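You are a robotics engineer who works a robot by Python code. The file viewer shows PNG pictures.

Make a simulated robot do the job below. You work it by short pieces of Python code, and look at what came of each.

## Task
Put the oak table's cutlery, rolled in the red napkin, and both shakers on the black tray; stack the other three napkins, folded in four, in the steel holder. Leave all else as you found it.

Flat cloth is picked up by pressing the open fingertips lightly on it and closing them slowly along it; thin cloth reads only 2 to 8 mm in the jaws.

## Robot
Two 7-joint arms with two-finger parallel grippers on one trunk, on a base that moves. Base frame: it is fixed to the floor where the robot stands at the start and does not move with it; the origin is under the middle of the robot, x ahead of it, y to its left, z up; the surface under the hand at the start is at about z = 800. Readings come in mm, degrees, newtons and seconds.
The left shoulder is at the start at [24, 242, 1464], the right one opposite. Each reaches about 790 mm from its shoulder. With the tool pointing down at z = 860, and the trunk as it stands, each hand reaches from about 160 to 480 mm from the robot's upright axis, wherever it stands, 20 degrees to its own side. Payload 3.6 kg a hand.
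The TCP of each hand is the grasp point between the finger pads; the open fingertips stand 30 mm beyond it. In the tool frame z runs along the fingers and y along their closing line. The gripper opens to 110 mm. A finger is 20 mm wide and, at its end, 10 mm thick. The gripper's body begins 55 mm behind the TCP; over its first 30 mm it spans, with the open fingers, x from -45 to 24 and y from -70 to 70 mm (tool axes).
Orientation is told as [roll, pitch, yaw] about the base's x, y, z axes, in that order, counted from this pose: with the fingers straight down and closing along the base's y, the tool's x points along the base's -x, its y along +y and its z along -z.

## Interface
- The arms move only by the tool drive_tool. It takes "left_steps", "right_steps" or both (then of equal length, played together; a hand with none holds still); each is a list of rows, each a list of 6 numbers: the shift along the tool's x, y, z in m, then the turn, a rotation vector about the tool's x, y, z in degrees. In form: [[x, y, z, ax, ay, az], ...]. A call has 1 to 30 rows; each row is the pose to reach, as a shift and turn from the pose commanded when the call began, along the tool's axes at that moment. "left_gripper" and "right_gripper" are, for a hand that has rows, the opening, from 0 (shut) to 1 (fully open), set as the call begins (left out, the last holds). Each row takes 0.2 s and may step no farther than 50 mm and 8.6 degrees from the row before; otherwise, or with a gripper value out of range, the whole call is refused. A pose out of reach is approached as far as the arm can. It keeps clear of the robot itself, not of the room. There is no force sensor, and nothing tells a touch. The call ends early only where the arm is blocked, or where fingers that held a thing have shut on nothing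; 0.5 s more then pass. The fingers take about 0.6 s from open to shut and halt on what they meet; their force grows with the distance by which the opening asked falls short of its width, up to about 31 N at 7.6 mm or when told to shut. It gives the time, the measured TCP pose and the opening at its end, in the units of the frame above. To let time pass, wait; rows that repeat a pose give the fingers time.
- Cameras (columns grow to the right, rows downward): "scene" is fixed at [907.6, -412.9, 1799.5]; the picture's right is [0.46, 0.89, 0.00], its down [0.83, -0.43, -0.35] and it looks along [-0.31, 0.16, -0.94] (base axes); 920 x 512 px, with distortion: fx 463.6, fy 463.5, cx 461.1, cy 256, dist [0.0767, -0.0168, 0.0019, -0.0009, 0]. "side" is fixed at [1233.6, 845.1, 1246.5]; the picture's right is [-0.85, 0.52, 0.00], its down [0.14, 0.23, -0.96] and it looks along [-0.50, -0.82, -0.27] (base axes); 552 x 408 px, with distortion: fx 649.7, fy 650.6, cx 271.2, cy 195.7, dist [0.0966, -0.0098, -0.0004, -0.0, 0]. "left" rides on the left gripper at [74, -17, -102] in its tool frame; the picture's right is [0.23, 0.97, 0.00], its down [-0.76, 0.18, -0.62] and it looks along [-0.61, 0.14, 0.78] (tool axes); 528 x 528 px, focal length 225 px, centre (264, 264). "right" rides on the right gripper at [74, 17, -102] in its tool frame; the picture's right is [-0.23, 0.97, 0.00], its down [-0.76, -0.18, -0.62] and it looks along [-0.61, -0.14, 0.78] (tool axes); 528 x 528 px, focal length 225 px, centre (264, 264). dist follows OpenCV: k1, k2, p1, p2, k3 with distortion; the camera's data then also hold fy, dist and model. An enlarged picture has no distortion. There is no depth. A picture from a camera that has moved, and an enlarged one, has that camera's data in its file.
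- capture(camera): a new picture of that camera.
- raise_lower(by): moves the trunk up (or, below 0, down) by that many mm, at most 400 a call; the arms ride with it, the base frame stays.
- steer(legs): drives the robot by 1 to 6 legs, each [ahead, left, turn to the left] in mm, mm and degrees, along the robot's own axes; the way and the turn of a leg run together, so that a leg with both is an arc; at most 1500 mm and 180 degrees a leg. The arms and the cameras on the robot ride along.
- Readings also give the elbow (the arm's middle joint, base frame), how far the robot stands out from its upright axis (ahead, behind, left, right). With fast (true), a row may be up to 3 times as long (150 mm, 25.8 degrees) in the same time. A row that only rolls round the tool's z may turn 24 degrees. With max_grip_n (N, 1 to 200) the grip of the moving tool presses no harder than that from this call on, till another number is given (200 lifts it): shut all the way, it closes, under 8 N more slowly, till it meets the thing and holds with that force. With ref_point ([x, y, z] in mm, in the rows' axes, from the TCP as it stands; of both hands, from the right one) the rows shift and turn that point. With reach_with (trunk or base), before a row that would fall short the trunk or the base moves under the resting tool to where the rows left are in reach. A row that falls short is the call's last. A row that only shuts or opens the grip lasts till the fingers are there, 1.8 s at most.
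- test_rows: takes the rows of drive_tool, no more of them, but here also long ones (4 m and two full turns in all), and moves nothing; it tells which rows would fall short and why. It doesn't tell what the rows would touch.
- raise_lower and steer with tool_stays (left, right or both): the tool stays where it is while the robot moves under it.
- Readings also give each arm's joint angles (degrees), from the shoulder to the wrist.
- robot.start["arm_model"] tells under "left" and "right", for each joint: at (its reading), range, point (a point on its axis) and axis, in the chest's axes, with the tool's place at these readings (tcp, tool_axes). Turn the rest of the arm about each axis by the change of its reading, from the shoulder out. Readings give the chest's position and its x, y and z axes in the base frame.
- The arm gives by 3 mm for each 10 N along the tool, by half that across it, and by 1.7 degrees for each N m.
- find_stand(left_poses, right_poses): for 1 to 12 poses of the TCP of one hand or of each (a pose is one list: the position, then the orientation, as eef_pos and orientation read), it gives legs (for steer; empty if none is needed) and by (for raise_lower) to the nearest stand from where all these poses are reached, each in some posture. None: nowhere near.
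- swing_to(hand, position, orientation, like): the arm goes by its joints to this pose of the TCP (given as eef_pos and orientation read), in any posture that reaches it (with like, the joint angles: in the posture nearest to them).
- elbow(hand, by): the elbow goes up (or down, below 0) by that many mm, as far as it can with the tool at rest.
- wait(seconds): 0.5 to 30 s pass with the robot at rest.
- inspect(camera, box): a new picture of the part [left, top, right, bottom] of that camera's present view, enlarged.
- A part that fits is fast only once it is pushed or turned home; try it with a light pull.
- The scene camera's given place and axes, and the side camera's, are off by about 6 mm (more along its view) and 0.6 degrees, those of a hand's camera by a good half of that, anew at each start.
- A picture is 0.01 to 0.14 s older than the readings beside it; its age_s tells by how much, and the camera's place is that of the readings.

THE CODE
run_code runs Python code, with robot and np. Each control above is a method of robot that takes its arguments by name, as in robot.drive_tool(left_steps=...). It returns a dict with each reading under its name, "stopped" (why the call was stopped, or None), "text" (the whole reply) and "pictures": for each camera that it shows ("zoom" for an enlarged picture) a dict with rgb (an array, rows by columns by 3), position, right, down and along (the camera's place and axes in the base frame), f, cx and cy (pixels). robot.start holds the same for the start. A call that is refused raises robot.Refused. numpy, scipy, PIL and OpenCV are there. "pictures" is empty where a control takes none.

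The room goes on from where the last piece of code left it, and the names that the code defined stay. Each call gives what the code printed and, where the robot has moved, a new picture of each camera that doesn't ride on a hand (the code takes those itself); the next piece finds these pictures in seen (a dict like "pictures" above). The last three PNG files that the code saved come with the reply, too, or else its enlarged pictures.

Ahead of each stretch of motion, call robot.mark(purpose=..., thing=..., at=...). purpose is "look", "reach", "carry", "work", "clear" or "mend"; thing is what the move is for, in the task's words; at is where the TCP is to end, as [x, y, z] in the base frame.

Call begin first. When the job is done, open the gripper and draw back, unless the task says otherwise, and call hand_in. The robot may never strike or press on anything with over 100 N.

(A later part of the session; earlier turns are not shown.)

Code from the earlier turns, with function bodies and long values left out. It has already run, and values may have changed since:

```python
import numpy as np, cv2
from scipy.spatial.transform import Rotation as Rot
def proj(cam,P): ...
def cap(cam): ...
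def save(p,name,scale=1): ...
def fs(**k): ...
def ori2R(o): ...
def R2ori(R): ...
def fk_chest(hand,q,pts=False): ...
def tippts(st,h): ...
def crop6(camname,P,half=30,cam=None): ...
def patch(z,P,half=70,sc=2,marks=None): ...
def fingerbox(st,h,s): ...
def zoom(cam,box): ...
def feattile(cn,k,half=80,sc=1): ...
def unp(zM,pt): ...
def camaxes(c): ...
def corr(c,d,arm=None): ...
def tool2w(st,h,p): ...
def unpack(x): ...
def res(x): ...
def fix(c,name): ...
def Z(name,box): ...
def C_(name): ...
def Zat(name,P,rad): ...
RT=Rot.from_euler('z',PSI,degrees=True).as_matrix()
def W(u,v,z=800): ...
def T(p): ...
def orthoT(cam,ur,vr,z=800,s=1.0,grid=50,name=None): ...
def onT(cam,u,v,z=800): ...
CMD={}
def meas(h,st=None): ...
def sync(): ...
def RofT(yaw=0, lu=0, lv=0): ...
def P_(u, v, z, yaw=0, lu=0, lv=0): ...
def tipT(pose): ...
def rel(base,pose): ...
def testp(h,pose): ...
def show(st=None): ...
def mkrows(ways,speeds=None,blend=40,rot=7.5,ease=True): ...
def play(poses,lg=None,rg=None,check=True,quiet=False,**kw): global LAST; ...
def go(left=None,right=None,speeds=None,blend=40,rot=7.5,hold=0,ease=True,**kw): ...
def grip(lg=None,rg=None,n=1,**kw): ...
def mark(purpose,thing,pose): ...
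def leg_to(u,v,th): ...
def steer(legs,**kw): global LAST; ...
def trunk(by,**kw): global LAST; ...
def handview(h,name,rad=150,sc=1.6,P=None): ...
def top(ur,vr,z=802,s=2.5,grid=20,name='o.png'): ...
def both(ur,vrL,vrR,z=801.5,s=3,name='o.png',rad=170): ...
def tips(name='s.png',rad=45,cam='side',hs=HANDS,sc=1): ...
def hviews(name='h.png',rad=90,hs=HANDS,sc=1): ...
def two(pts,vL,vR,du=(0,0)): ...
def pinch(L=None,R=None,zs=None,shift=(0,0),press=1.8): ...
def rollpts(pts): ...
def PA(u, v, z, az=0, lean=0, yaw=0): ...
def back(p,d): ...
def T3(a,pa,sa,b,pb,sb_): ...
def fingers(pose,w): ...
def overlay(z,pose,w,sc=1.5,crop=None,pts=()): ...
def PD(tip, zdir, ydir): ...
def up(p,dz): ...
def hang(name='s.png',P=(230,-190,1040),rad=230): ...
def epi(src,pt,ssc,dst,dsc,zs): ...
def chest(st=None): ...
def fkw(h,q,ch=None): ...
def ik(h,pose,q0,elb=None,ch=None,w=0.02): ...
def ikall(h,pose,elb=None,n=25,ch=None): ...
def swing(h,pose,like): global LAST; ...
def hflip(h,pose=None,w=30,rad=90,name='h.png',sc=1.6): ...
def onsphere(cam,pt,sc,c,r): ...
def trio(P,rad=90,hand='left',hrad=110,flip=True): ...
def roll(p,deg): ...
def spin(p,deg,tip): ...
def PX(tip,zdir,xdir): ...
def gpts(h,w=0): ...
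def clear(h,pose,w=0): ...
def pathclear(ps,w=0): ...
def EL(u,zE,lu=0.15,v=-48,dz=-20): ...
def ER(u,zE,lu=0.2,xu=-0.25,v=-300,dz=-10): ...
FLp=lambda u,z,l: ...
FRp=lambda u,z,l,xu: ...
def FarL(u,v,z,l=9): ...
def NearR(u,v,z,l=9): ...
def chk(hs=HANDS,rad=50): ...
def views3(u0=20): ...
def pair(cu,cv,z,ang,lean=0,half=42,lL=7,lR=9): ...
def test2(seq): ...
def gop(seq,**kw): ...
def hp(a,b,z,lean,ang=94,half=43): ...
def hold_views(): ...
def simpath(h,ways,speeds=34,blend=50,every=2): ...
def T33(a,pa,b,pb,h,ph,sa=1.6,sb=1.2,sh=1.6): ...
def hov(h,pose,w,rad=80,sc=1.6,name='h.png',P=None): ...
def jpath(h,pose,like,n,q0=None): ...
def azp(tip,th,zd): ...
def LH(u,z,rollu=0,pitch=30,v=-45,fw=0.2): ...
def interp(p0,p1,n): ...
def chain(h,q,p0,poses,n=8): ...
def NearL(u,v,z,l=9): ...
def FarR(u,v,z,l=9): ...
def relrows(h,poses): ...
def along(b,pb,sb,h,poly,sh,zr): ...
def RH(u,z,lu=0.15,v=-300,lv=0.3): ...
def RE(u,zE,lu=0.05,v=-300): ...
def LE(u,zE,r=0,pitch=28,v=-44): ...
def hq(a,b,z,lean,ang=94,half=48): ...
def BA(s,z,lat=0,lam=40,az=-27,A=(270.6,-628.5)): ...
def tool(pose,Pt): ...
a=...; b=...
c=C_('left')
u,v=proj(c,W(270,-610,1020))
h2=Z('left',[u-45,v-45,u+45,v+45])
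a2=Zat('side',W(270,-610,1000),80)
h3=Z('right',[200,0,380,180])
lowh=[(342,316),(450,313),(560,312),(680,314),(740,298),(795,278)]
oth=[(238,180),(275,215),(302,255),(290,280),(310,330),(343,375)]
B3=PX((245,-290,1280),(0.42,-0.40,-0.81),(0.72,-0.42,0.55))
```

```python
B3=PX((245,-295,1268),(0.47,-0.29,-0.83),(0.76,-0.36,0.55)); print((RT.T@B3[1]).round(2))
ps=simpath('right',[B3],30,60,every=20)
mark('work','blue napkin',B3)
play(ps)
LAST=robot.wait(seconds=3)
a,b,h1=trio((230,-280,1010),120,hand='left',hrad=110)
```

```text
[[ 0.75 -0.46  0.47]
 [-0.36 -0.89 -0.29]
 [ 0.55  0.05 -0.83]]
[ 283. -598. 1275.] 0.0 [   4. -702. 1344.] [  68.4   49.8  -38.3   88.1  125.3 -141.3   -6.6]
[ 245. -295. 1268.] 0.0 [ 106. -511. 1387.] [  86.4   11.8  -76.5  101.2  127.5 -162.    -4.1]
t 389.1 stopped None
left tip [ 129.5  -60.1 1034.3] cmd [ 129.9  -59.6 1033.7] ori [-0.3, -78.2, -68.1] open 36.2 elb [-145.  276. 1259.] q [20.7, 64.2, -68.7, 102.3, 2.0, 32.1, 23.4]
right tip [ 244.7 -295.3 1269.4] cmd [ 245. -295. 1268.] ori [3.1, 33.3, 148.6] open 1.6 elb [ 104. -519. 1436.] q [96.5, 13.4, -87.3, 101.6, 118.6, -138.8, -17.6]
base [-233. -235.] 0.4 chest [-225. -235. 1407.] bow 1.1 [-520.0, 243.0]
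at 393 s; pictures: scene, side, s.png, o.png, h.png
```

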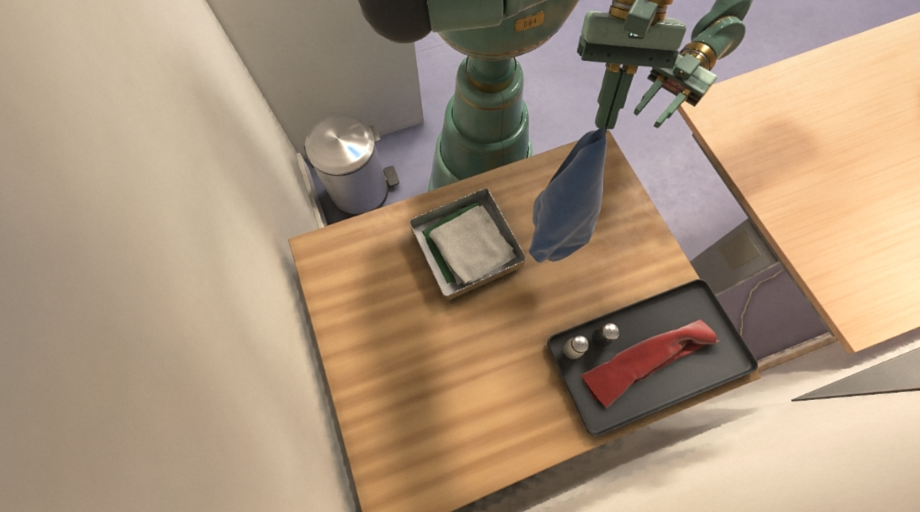

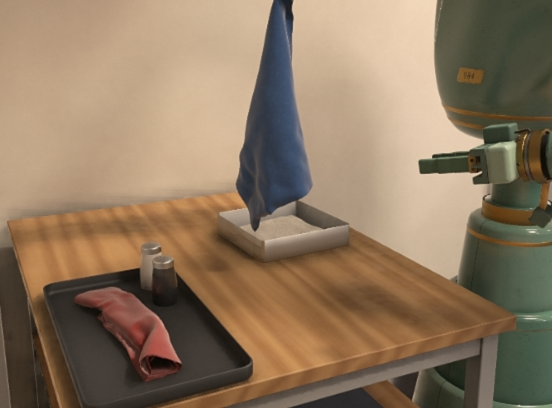

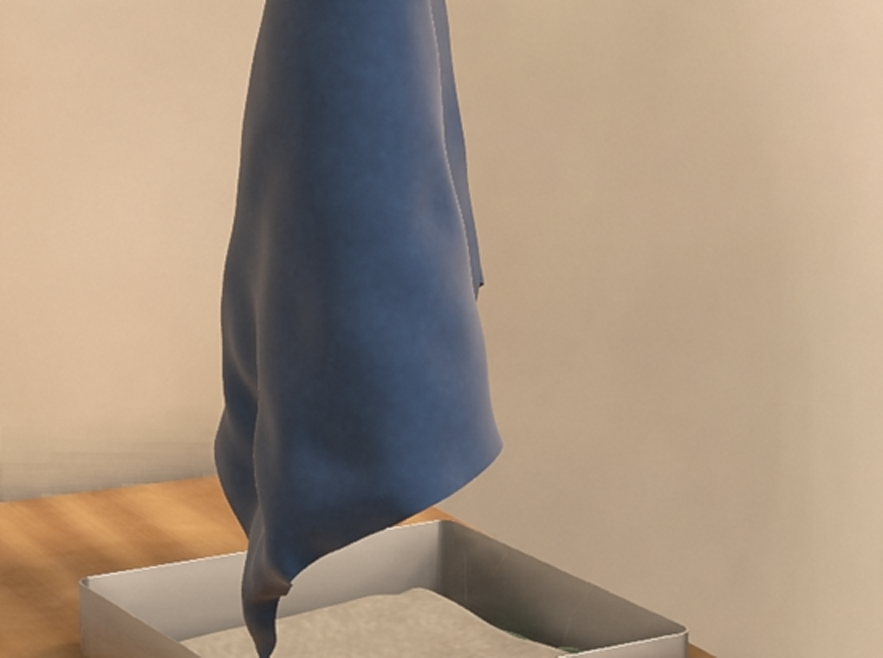

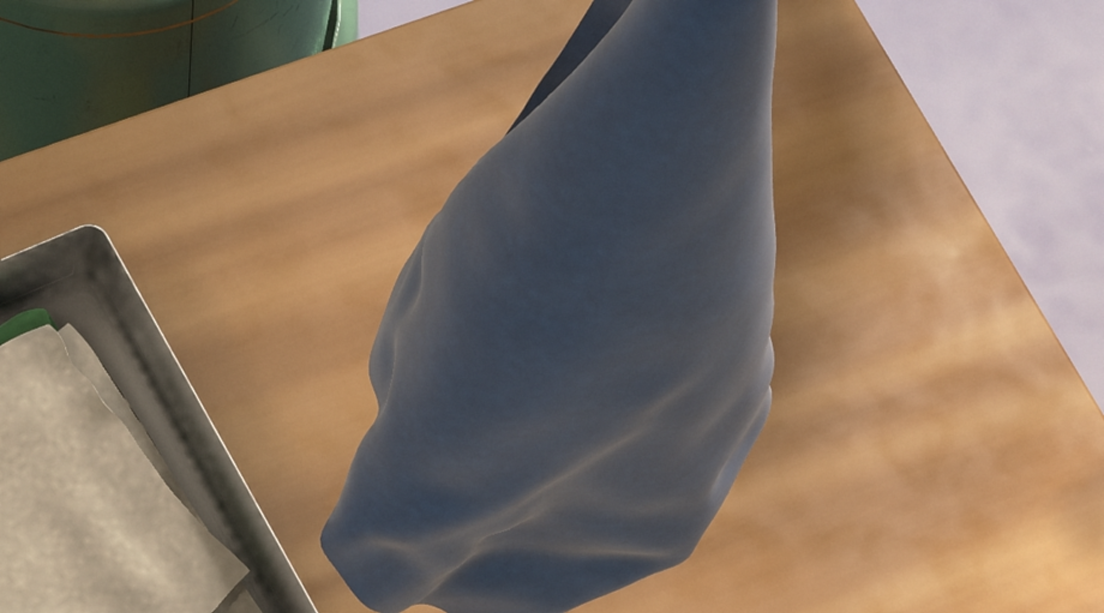

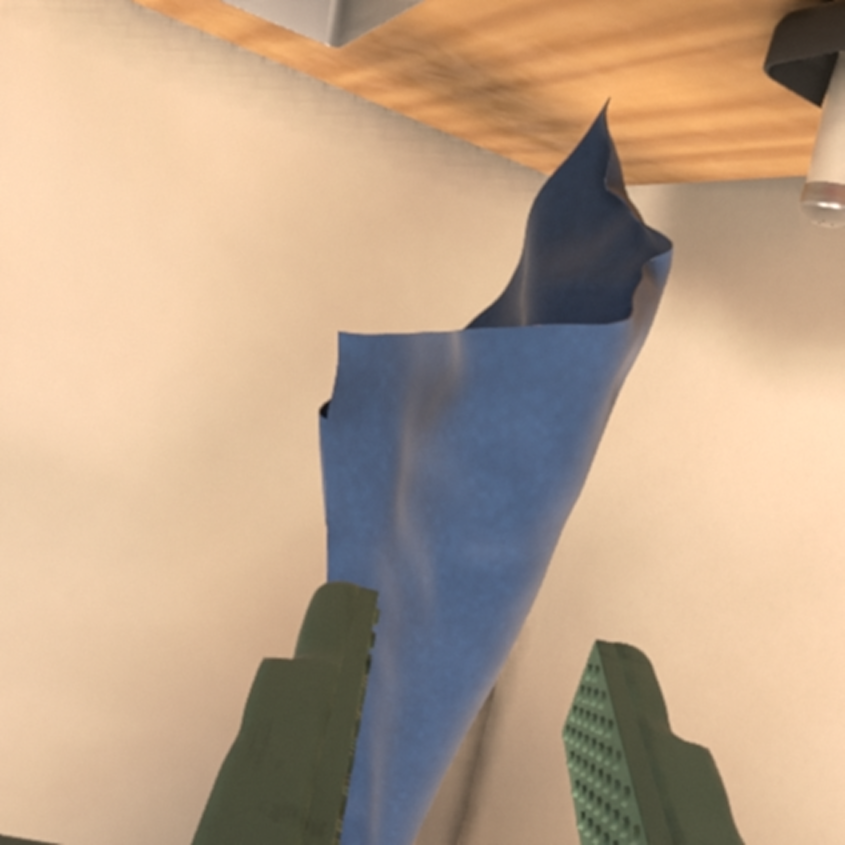

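```python
g=meas('right'); gt=g[0]+30*g[1][:,2]
print('other',T3(a,(483,287),1.6,h1,(320,412),1.6),'fold',along(a,(502,450),1.6,h1,[(339,332),(455,330),(630,320)],1.6,(940,1040)),'low',along(a,(400,522),1.6,h1,[(339,332),(455,330),(630,320)],1.6,(930,1040)))
for r_ in(270,275,280): print(r_,onsphere(h1,(339,332),1.6,gt,r_))
print(epi(h1,(339,332),1.6,a,1.6,[985,990,995,1000]))
for ang in(-70,-90,-110):
    for tip in[(245,-295,1268),(200,-340,1268),(250,-380,1268),(270,-220,1268)]:
        p=spin(CMD['right'],ang,tip); print(ang,tip,robot.test_rows(right_steps=relrows('right',interp(CMD['right'],p,6)))['text'][:130])
```

```text
other (array([ 197.4, -310. , 1016.1]), 0.5) fold (array([ 226.3, -241.3,  973. ]), np.float64(0.7)) low (array([ 275.4, -224.7,  957. ]), np.float64(4.3))
code72:5: RuntimeWarning: invalid value encountered in sqrt
  d=ray(cam,pt[0]/sc,pt[1]/sc); o=cam['position']-c; B=o@d; t=-B+np.sqrt(B*B-(o@o-r*r)); return T(cam['position']+t*d).round(1)
270 [nan nan nan]
275 [nan nan nan]
280 [nan nan nan]
[(985, [206.0, -322.0], [446.0, 364.0]), (990, [89.0, -41.0], [1192.0, 494.0]), (995, [-27.0, 241.0], [2333.0, 693.0]), (1000, [-144.0, 522.0], [4294.0, 1034.0])]
-70 (245, -295, 1268) every row is in reach
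-70 (200, -340, 1268) every row is in reach
-70 (250, -380, 1268) every row is in reach
-70 (270, -220, 1268) right hand would fall short: row 6 (row 6: joint 2, 6 at its end (1 is at the shoulder); short by 16.0 mm and 12.0 degrees; no cle
-90 (245, -295, 1268) right hand would fall short: row 5, 6 (row 5: joint 5 at its end (1 is at the shoulder); short by 1.0 mm and 6.0 degrees; another 
-90 (200, -340, 1268) right hand would fall short: row 6 (row 6: joint 5 at its end (1 is at the shoulder); short by 9.0 mm and 17.0 degrees; the last p
-90 (250, -380, 1268) right hand would fall short: row 6 (row 6: joint 5 at its end (1 is at the shoulder); short by 10.0 mm and 12.0 degrees; the last 
-90 (270, -220, 1268) right hand would fall short: row 5, 6 (row 5: joint 2, 5 at its end (1 is at the shoulder); short by 12.0 mm and 10.0 degrees; no 
-110 (245, -295, 1268) right hand would fall short: row 4, 5, 6 (row 4: joint 5 at its end (1 is at the shoulder); short by 1.0 mm and 3.0 degrees; no cl
-110 (200, -340, 1268) right hand would fall short: row 5, 6 (row 5: joint 5 at its end (1 is at the shoulder); short by 8.0 mm and 19.0 degrees; the las
-110 (250, -380, 1268) right hand would fall short: row 5, 6 (row 5: joint 5 at its end (1 is at the shoulder); short by 10.0 mm and 14.0 degrees; anothe
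-110 (270, -220, 1268) right hand would fall short: row 4, 5, 6 (row 4: joint 2, 5, 6 at its end (1 is at the shoulder); short by 3.0 mm and 5.0 degrees;
at 396 s; pictures: scene, side
```

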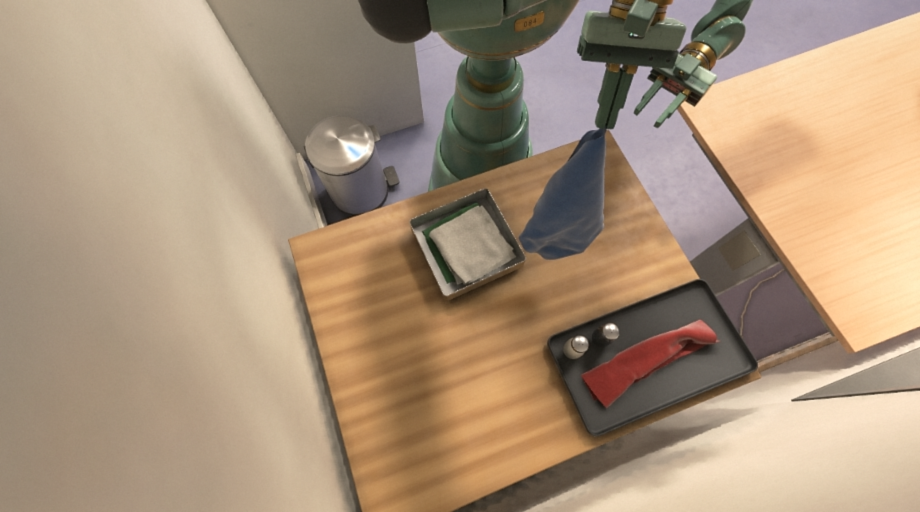

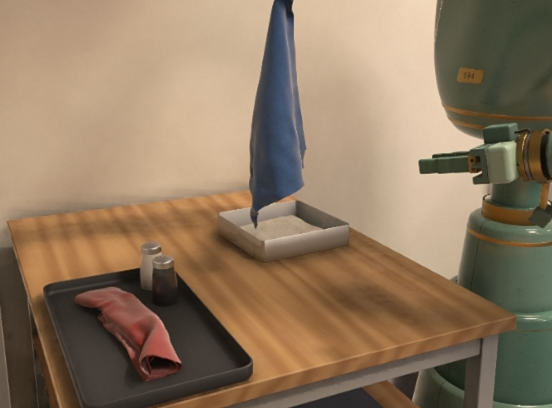

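```python
p0=CMD['right']; 
for tl in(4,8):
    R=p0[1]@Rot.from_euler('y',-tl,degrees=True).as_matrix(); B4=spin((p0[0],R),-80,(250,-305,1275)); print((RT.T@B4[1][:,2]).round(2))
    t=robot.test_rows(right_steps=relrows('right',interp(CMD['right'],B4,8)))['text']; print(tl,t[:120])
    if 'every' in t: break
if 'every' in t:
    mark('work','blue napkin',B4)
    go(right=[B4],speeds=15,rot=5.5)
    LAST=robot.wait(seconds=6)
    a,b,h1=trio((240,-260,1000),100,hand='left',hrad=90)
```

```text
[-0.19 -0.46 -0.87]
4 right hand would fall short: row 8 (row 8: joint 5 at its end (1 is at the shoulder); short by 2.0 mm and 5.0 degrees; a
[-0.17 -0.4  -0.9 ]
8 every row is in reach
t 399.3 stopped None
left tip [ 129.9  -59.9 1034.3] cmd [ 129.9  -59.6 1033.7] ori [-0.3, -78.2, -68.0] open 36.2 elb [-145.  276. 1259.] q [20.7, 64.3, -68.7, 102.4, 2.1, 32.0, 23.4]
right tip [ 250.5 -306.1 1276. ] cmd [ 250. -305. 1275.] ori [3.4, 25.4, 68.5] open 1.6 elb [  97. -436. 1483.] q [107.0, -2.0, -105.9, 54.7, 164.1, -144.6, 37.0]
base [-233. -235.] 0.4 chest [-225. -235. 1406.] bow 1.4 [-520.0, 243.0]
at 405 s; pictures: scene, side, s.png, o.png, h.png
```

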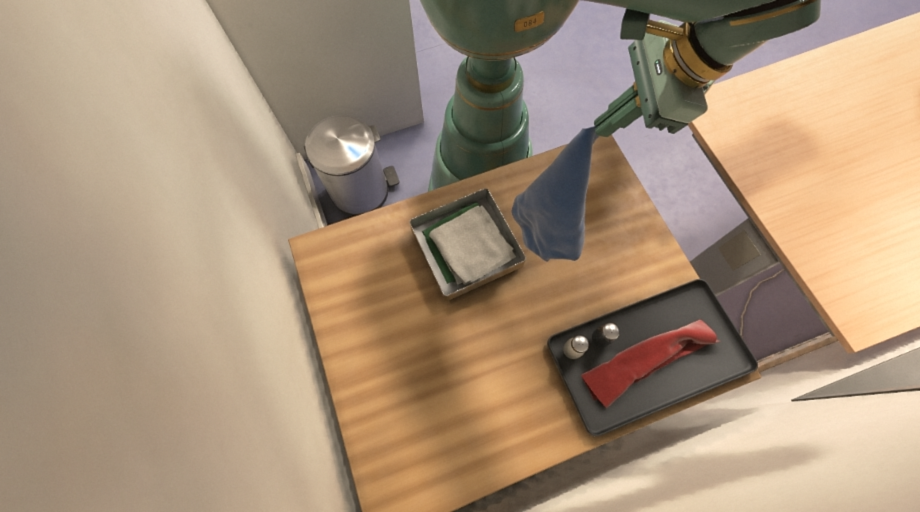

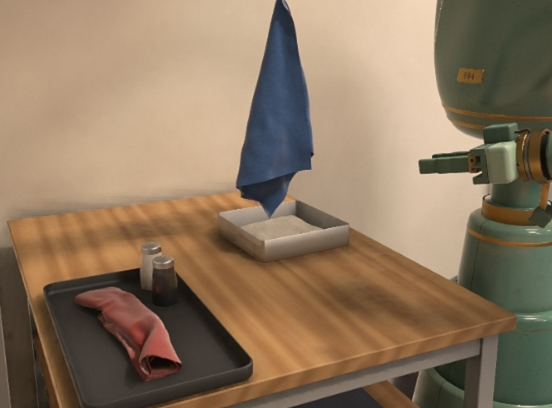

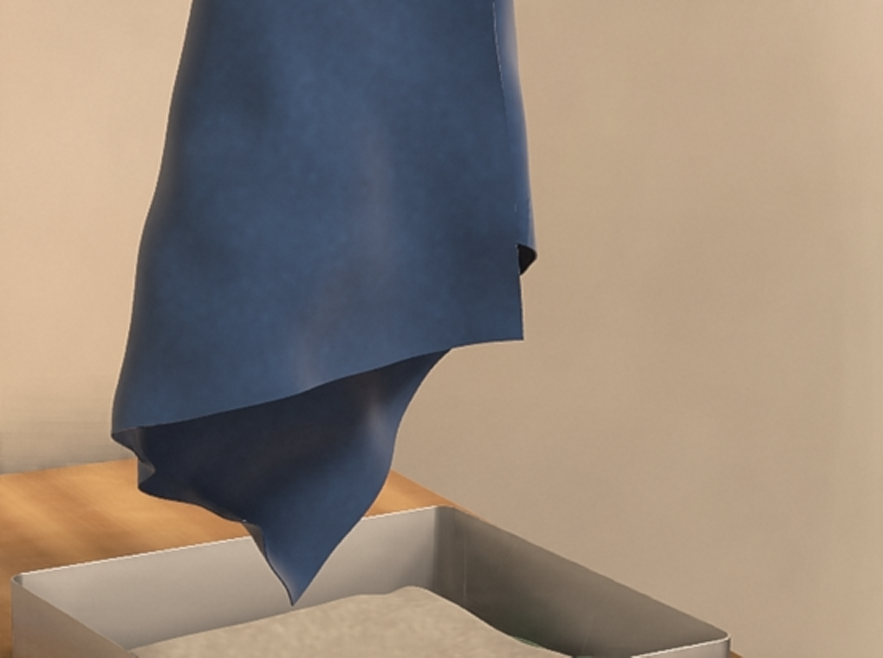

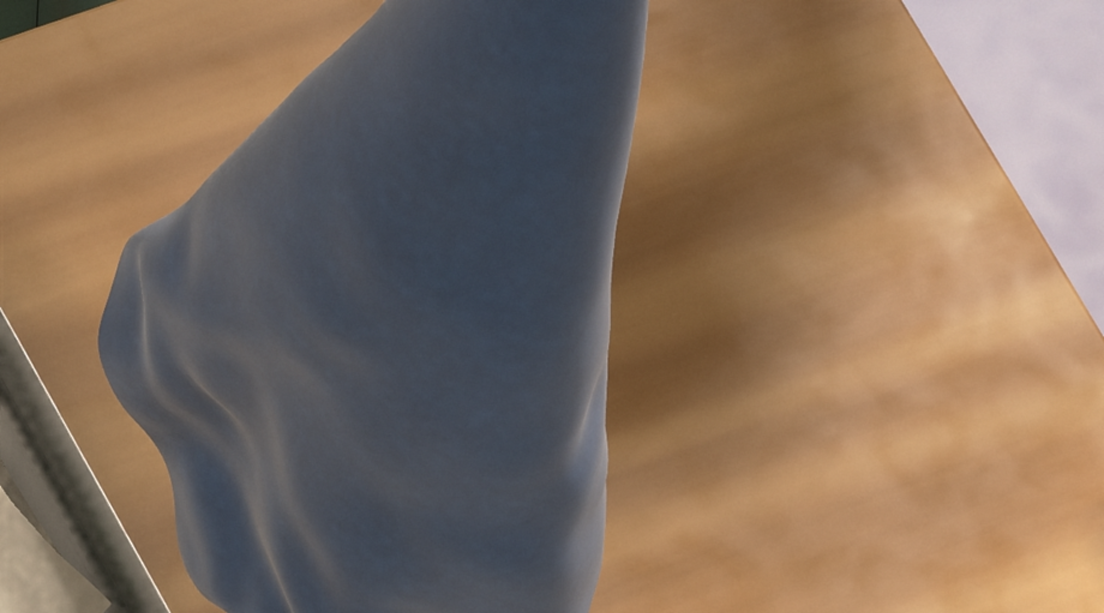

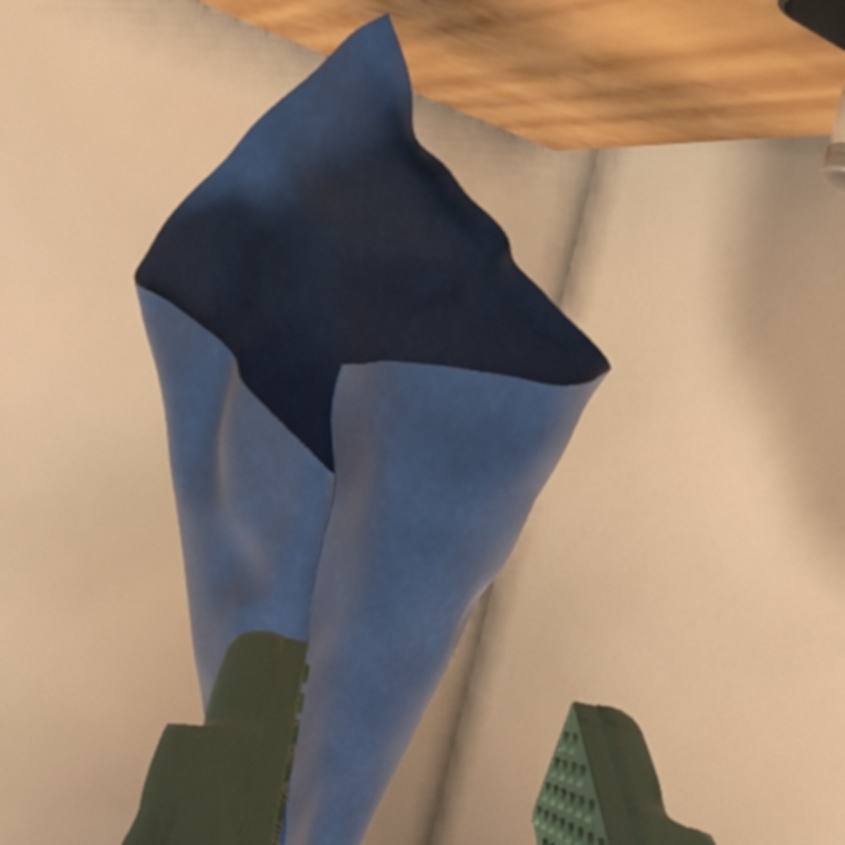

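```python
print('K',T3(a,(523,340),1.6,h1,(342,365),1.6))
lowh=[(342,365),(385,361),(450,367),(520,379),(570,384),(607,373)]
for p in[(490,341),(450,348),(400,362),(300,390),(130,430)]: print('low',along(a,p,1.6,h1,lowh,1.6,(940,1040)))
uph=[(342,365),(331,420),(333,470),(318,560),(305,640)]
for p in[(521,295),(517,245),(515,180)]: print('up',along(a,p,1.6,h1,uph,1.6,(980,1100)))
oth=[(137,280),(190,310),(235,355),(243,380),(290,428),(332,472)]
for p in[(517,245),(530,250),(536,258)]: print('oth',along(a,p,1.6,h1,oth,1.6,(940,1060)))
def blue_ext(n=6):
    out=[]
    for i in range(n):
        s=Z('side',[225,130,335,230])['rgb'].astype(int); m=(s[...,2]>s[...,0]+12)
        ys,xs=np.nonzero(m[:int(m.shape[0]*0.45)]); 
        c=C_('left')['rgb'].astype(int); ml=(c[...,2]>c[...,0]+12); yl,xl=np.nonzero(ml)
        out.append((xs.max(),xs.min(),round(xl.mean(),1)))
    return out
print(blue_ext())
```

```text
K (array([ 209.6, -264.2,  991.2]), 0.9)
low (array([ 215.9, -273.5,  990.5]), np.float64(1.9))
low (array([ 226.4, -280. ,  988. ]), np.float64(0.5))
low (array([ 242.9, -281.6,  985. ]), np.float64(0.9))
low (array([ 278.9, -277.9,  981. ]), np.float64(0.1))
low (array([ 329.7, -290.3,  971.5]), np.float64(0.4))
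up (array([ 209.6, -265.6, 1006. ]), np.float64(1.7))
up (array([ 212.9, -262.6, 1022.5]), np.float64(1.4))
up (array([ 213.5, -263.3, 1042.5]), np.float64(1.6))
oth (array([ 211.7, -264.7, 1022. ]), np.float64(5.8))
oth (array([ 209.4, -260.7, 1021. ]), np.float64(4.5))
oth (array([ 207.7, -259.9, 1018.5]), np.float64(0.0))
[(np.int64(412), np.int64(112), np.float64(248.9)), (np.int64(412), np.int64(112), np.float64(249.0)), (np.int64(412), np.int64(111), np.float64(249.0)), (np.int64(412), np.int64(112), np.float64(249.0)), (np.int64(412), np.int64(112), np.float64(248.9)), (np.int64(412), np.int64(112), np.float64(248.8))]
at 405 s; pictures: 904_zoom.png, 906_zoom.png, 908_zoom.png
```

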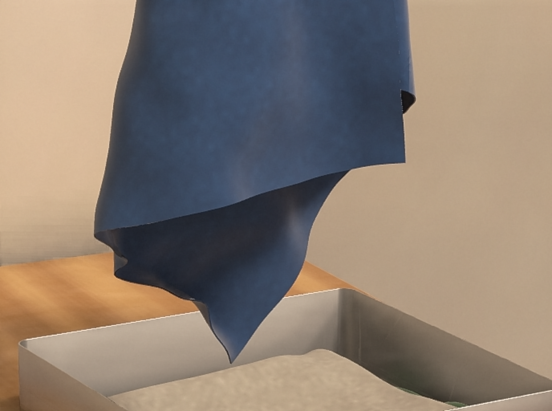

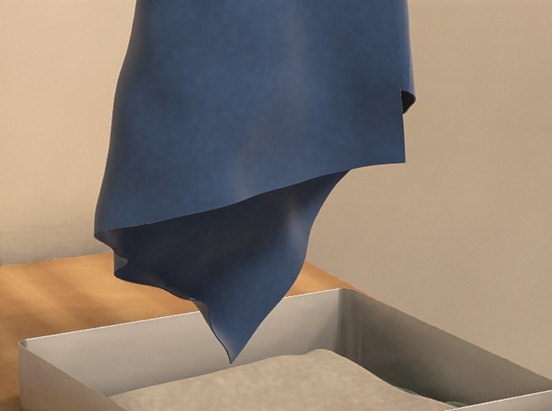

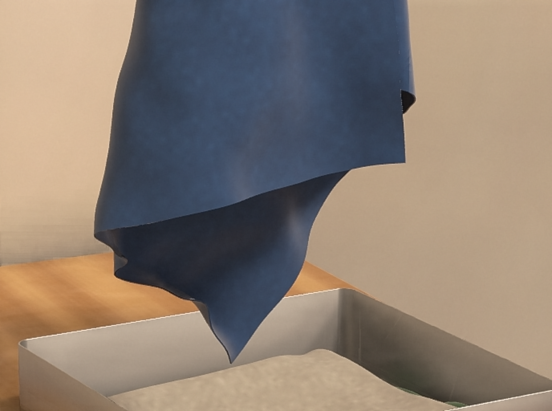

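```python
GL=PX((226,-279,996),(0.70,-0.70,0.08),(0,0,-1))
mark('reach','blue napkin',GL)
print(testp('left',GL))
go(left=[back(GL,105),back(GL,48)],speeds=[34,18],blend=45,lg=30)
h1=hov('left',GL,30)
a=Zat('side',W(215,-270,1000),60); save(overlay(a,GL,30,1.6),'s.png')
```

```text
every row is in reach
t 407.5 stopped None
left tip [ 192.5 -246.1  993.3] cmd [ 192.2 -245.2  992.1] ori [-179.1, -85.3, 128.0] open 30.0 elb [-155.   82. 1106.] q [7.6, 17.9, -50.3, 77.5, 6.8, 30.2, -4.7]
right tip [ 250.3 -305.5 1276.5] cmd [ 250. -305. 1275.] ori [3.4, 25.4, 68.6] open 1.6 elb [  97. -436. 1483.] q [107.1, -2.1, -106.0, 54.7, 164.1, -144.6, 36.9]
base [-233. -235.] 0.4 chest [-225. -235. 1406.] bow 1.1 [-520.0, 243.0]
at 408 s; pictures: scene, side, h.png, s.png
```

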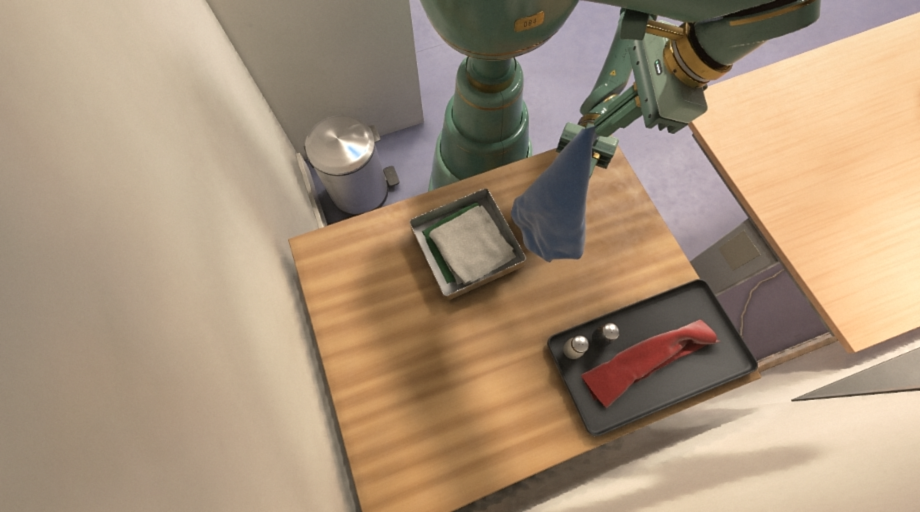

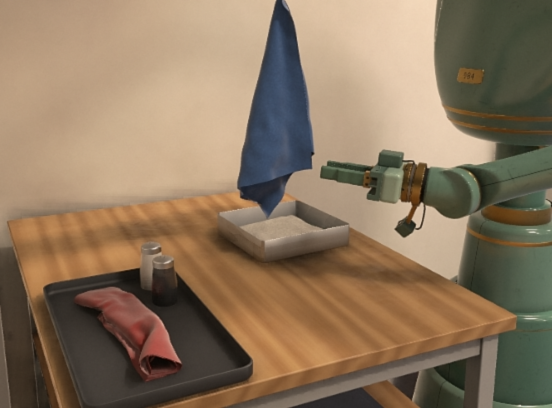

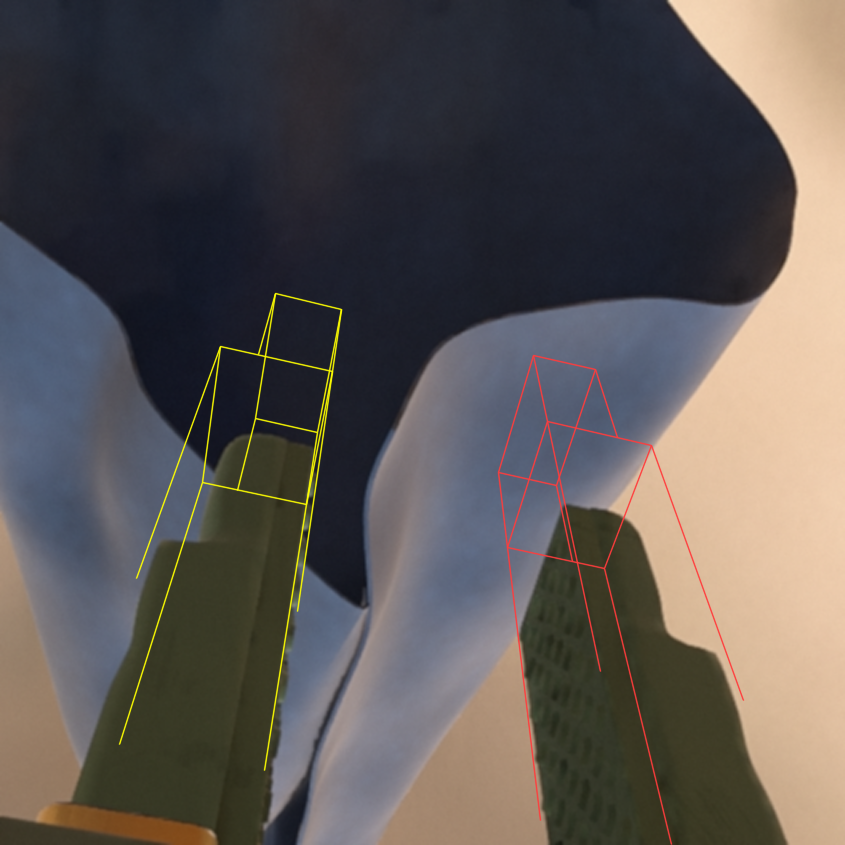

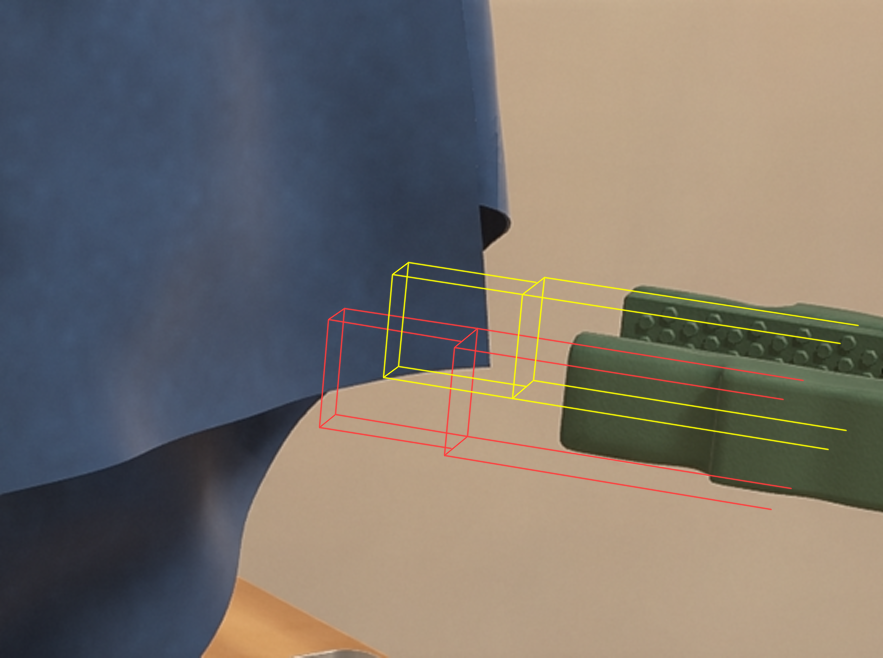

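```python
GL=PX((227,-280,996),(0.70,-0.70,0.08),(0,0,-1))
go(left=[GL],speeds=13,quiet=True)
a1=Z('left',[190,150,330,290])['rgb']
grip(lg=0)
b1=Z('left',[190,150,330,290])['rgb']; save(np.hstack([a1,b1]),'h.png',1.3)
a=Zat('side',W(215,-270,1005),55); save(a,'s.png',1.4)
```

```text
t 409.8 stopped None
left tip [ 227.6 -280.1  997.5] cmd [ 227. -280.  996.] ori [179.6, -85.4, 129.4] open 1.9 elb [-122.   47. 1107.] q [13.6, 11.5, -51.3, 69.6, 6.6, 29.2, -3.8]
right tip [ 250.4 -305.5 1276.5] cmd [ 250. -305. 1275.] ori [3.4, 25.4, 68.6] open 1.6 elb [  97. -436. 1483.] q [107.1, -2.1, -106.0, 54.7, 164.1, -144.6, 36.9]
base [-233. -235.] 0.4 chest [-225. -235. 1406.] bow 1.1 [-520.0, 243.0]
at 410 s; pictures: scene, side, h.png, s.png
```

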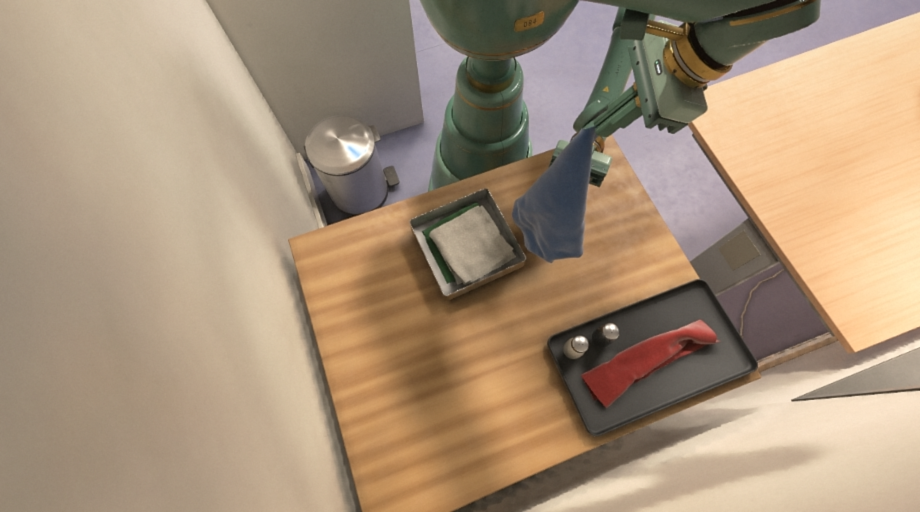

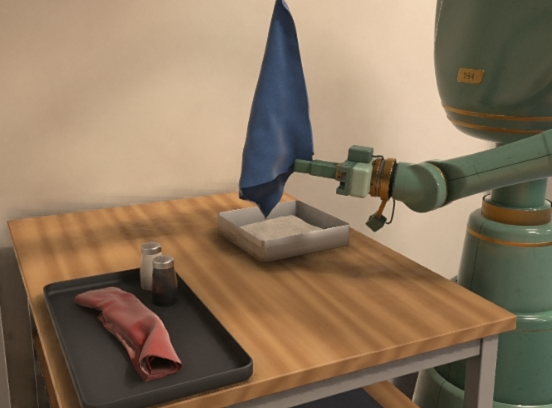

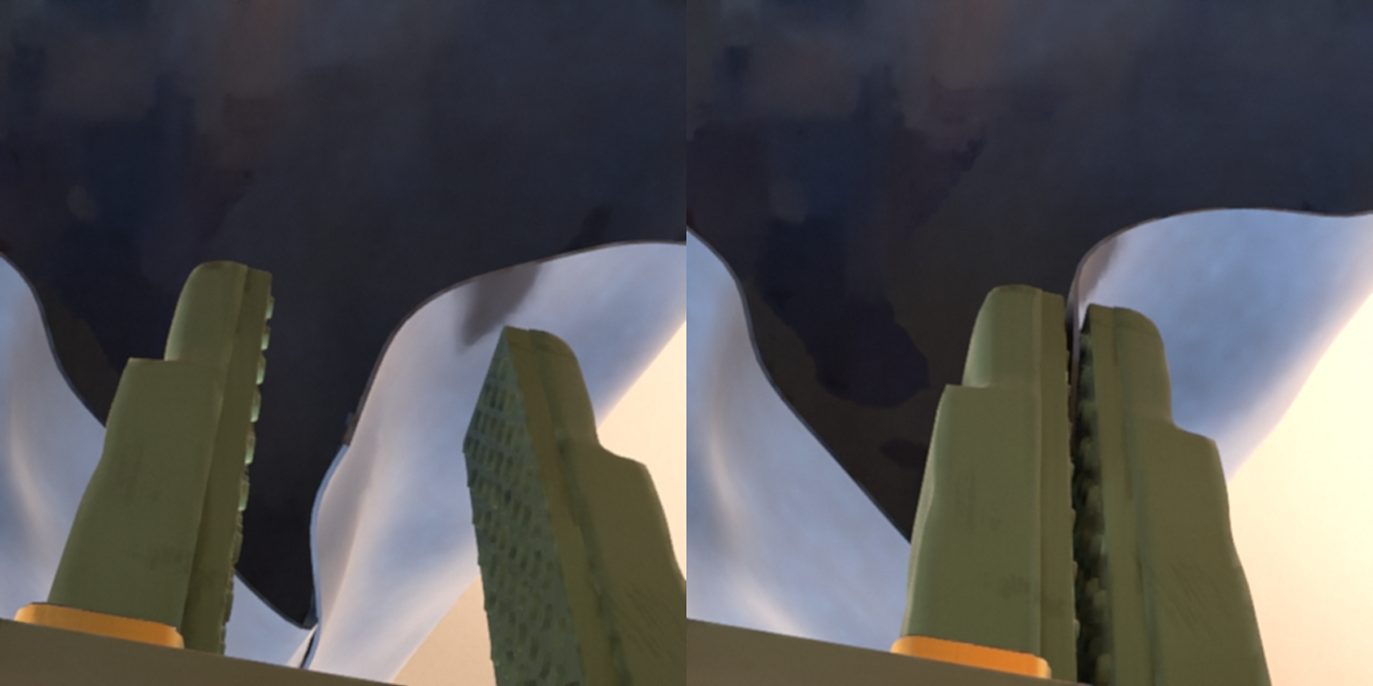

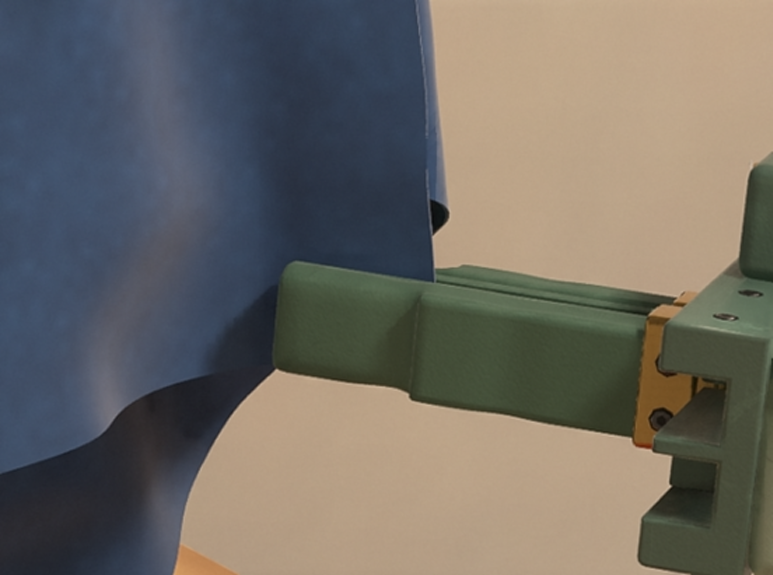

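```python
def BLp(u,z,lu=0.12,v=-32,lv=-0.2): return PX((u,v,z),(lu,lv,-np.sqrt(1-lu*lu-lv*lv)),(0,1,0))
def BRp(u,z,lu=0.15,v=-306,lv=0.6): return PX((u,v,z),(lu,lv,-np.sqrt(1-lu*lu-lv*lv)),(0,-0.8,-0.6))
wl=[PX((215,-150,1062),(0.6,-0.55,-0.58),(-0.3,0.5,-0.8)),BLp(195,1140)]
wr=[PX((222,-318,1245),(0.05,0.12,-1),(0,-1,0)),BRp(195,1156)]
ps=mkrows(dict(left=wl,right=wr),28,60,7.5); pathclear(ps)
print([int(np.linalg.norm(tipT(a)-tipT(b))) for a,b in zip(ps['left'],ps['right'])])
q=np.array(LAST['left_joint angles'])
for p in ps['left']: q,e,el=ik('left',p,q)
print(q)
mark('work','blue napkin',wr[-1])
if q[5]<0 and play(ps):
    LAST=robot.wait(seconds=2.5)
    a=Zat('side',W(195,-170,1015),185); b=Zat('scene',W(195,-170,1030),160); save(a,'s.png',1.8); save(b,'o.png',1.3)
    hviews(rad=110)
```

```text
left {'table': 89, 'holder': 164, 'shakers': 242, 'wall': 579, 'tip': np.float64(189.2)}
right {'table': 391, 'holder': 306, 'shakers': 366, 'wall': 362, 'tip': np.float64(349.6)}
[274, 261, 251, 246, 242, 239, 237, 237, 238, 241, 247, 257, 268, 274]
[  63.6   51.5  -65.2  113.3  108.1 -103.    -1.7]
t 413.4 stopped None
left tip [ 194.9  -31.1 1140.5] cmd [ 195.  -32. 1140.] ori [7.3, -11.6, -97.1] open 1.9 elb [ -12.  238. 1322.] q [64.9, 52.2, -66.9, 113.7, 107.9, -101.3, -2.1]
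right tip [ 194.7 -306.1 1157.3] cmd [ 195. -306. 1156.] ori [-8.9, -37.5, 84.3] open 1.6 elb [  -3. -666. 1259.] q [50.9, 41.8, -54.0, 114.3, 99.7, -82.7, -4.1]
base [-233. -235.] 0.4 chest [-225. -235. 1407.] bow 1.1 [-520.0, 243.0]
at 416 s; pictures: scene, side, s.png, o.png, h.png
```

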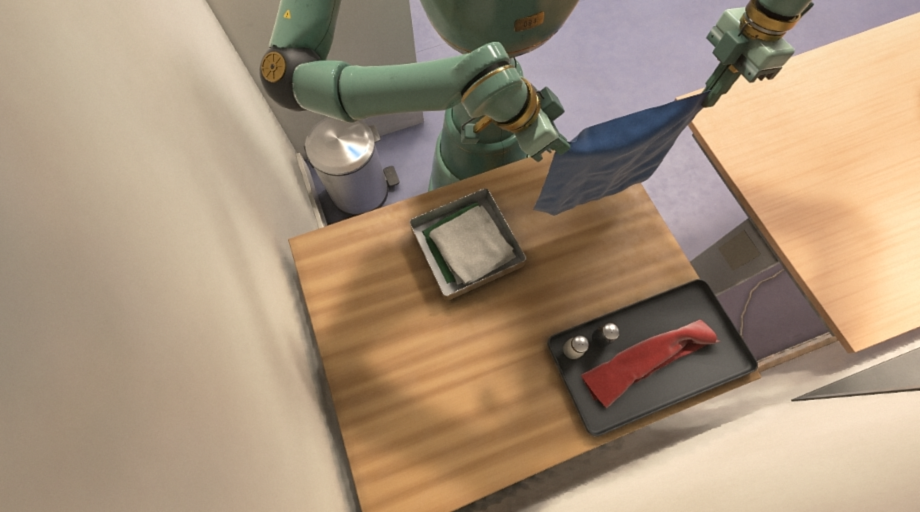

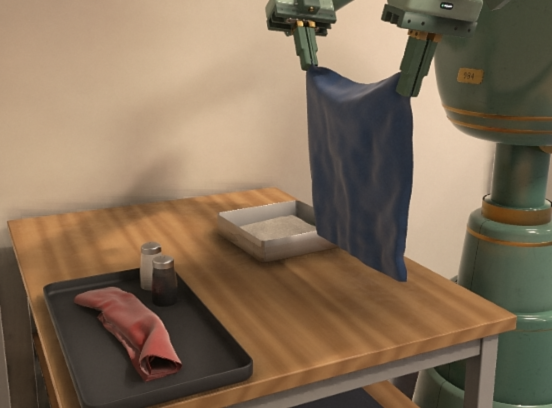

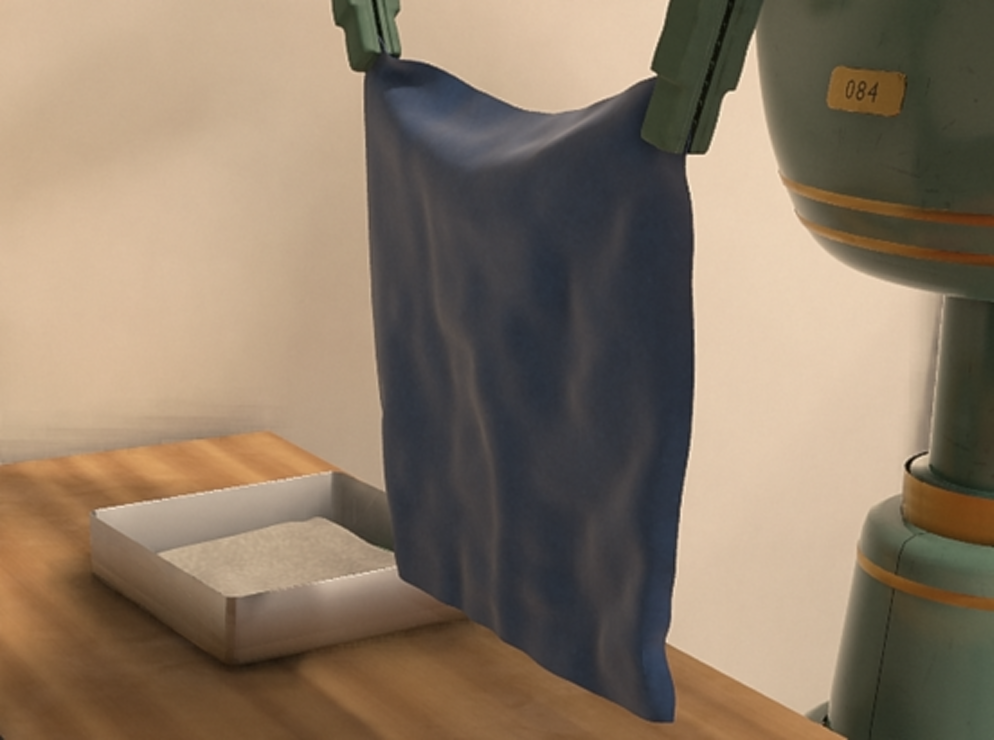

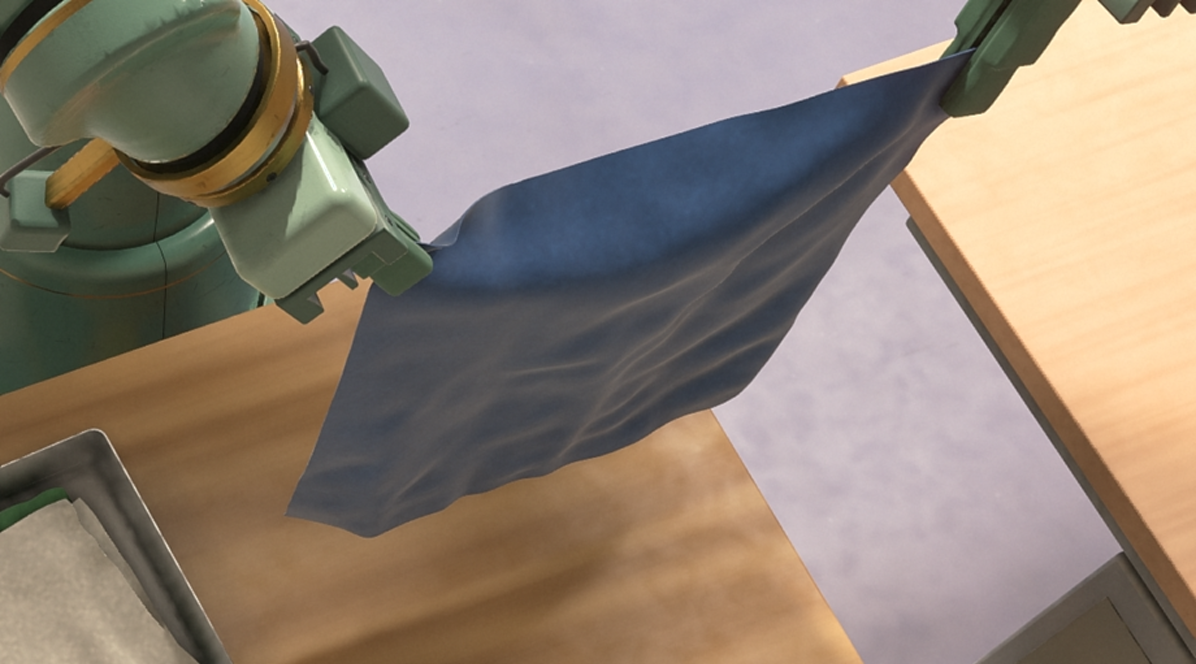

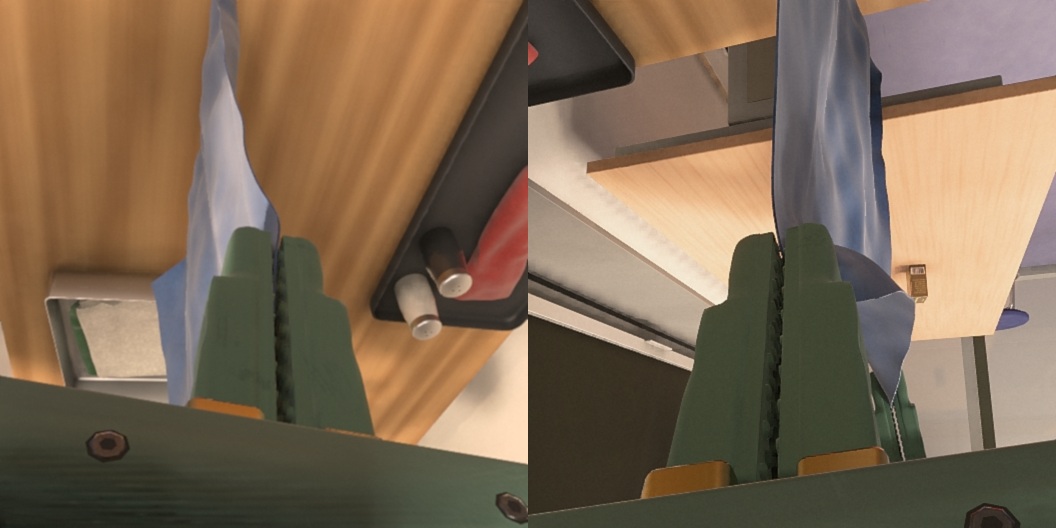

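```python
print('near BR',T3(b,(372,537),1.3,a,(402,577),1.8),'near BL',T3(b,(735,399),1.3,a,(650,718),1.8))
c=C_('left'); cr=C_('right'); save(np.hstack([c['rgb'],cr['rgb']]),'h.png',1.5)
print(epi(b,(287,515),1.3,a,1.8,[860,870,880,890])); print(epi(a,(673,721),1.8,b,1.3,[860,865,870,875,880]))
```

```text
near BR (array([ 197.1, -260.2,  877.4]), 0.3) near BL (array([194.9, -33.8, 879.5]), 0.2)
[(860, [161.0, -292.0], [427.0, 580.0]), (870, [165.0, -296.0], [418.0, 563.0]), (880, [169.0, -299.0], [410.0, 546.0]), (890, [173.0, -302.0], [401.0, 529.0])]
[(860, [159.0, -62.0], [648.0, 381.0]), (865, [167.0, -53.0], [671.0, 382.0]), (870, [174.0, -44.0], [695.0, 383.0]), (875, [181.0, -34.0], [719.0, 384.0]), (880, [189.0, -25.0], [743.0, 385.0])]
at 416 s; pictures: h.png
```

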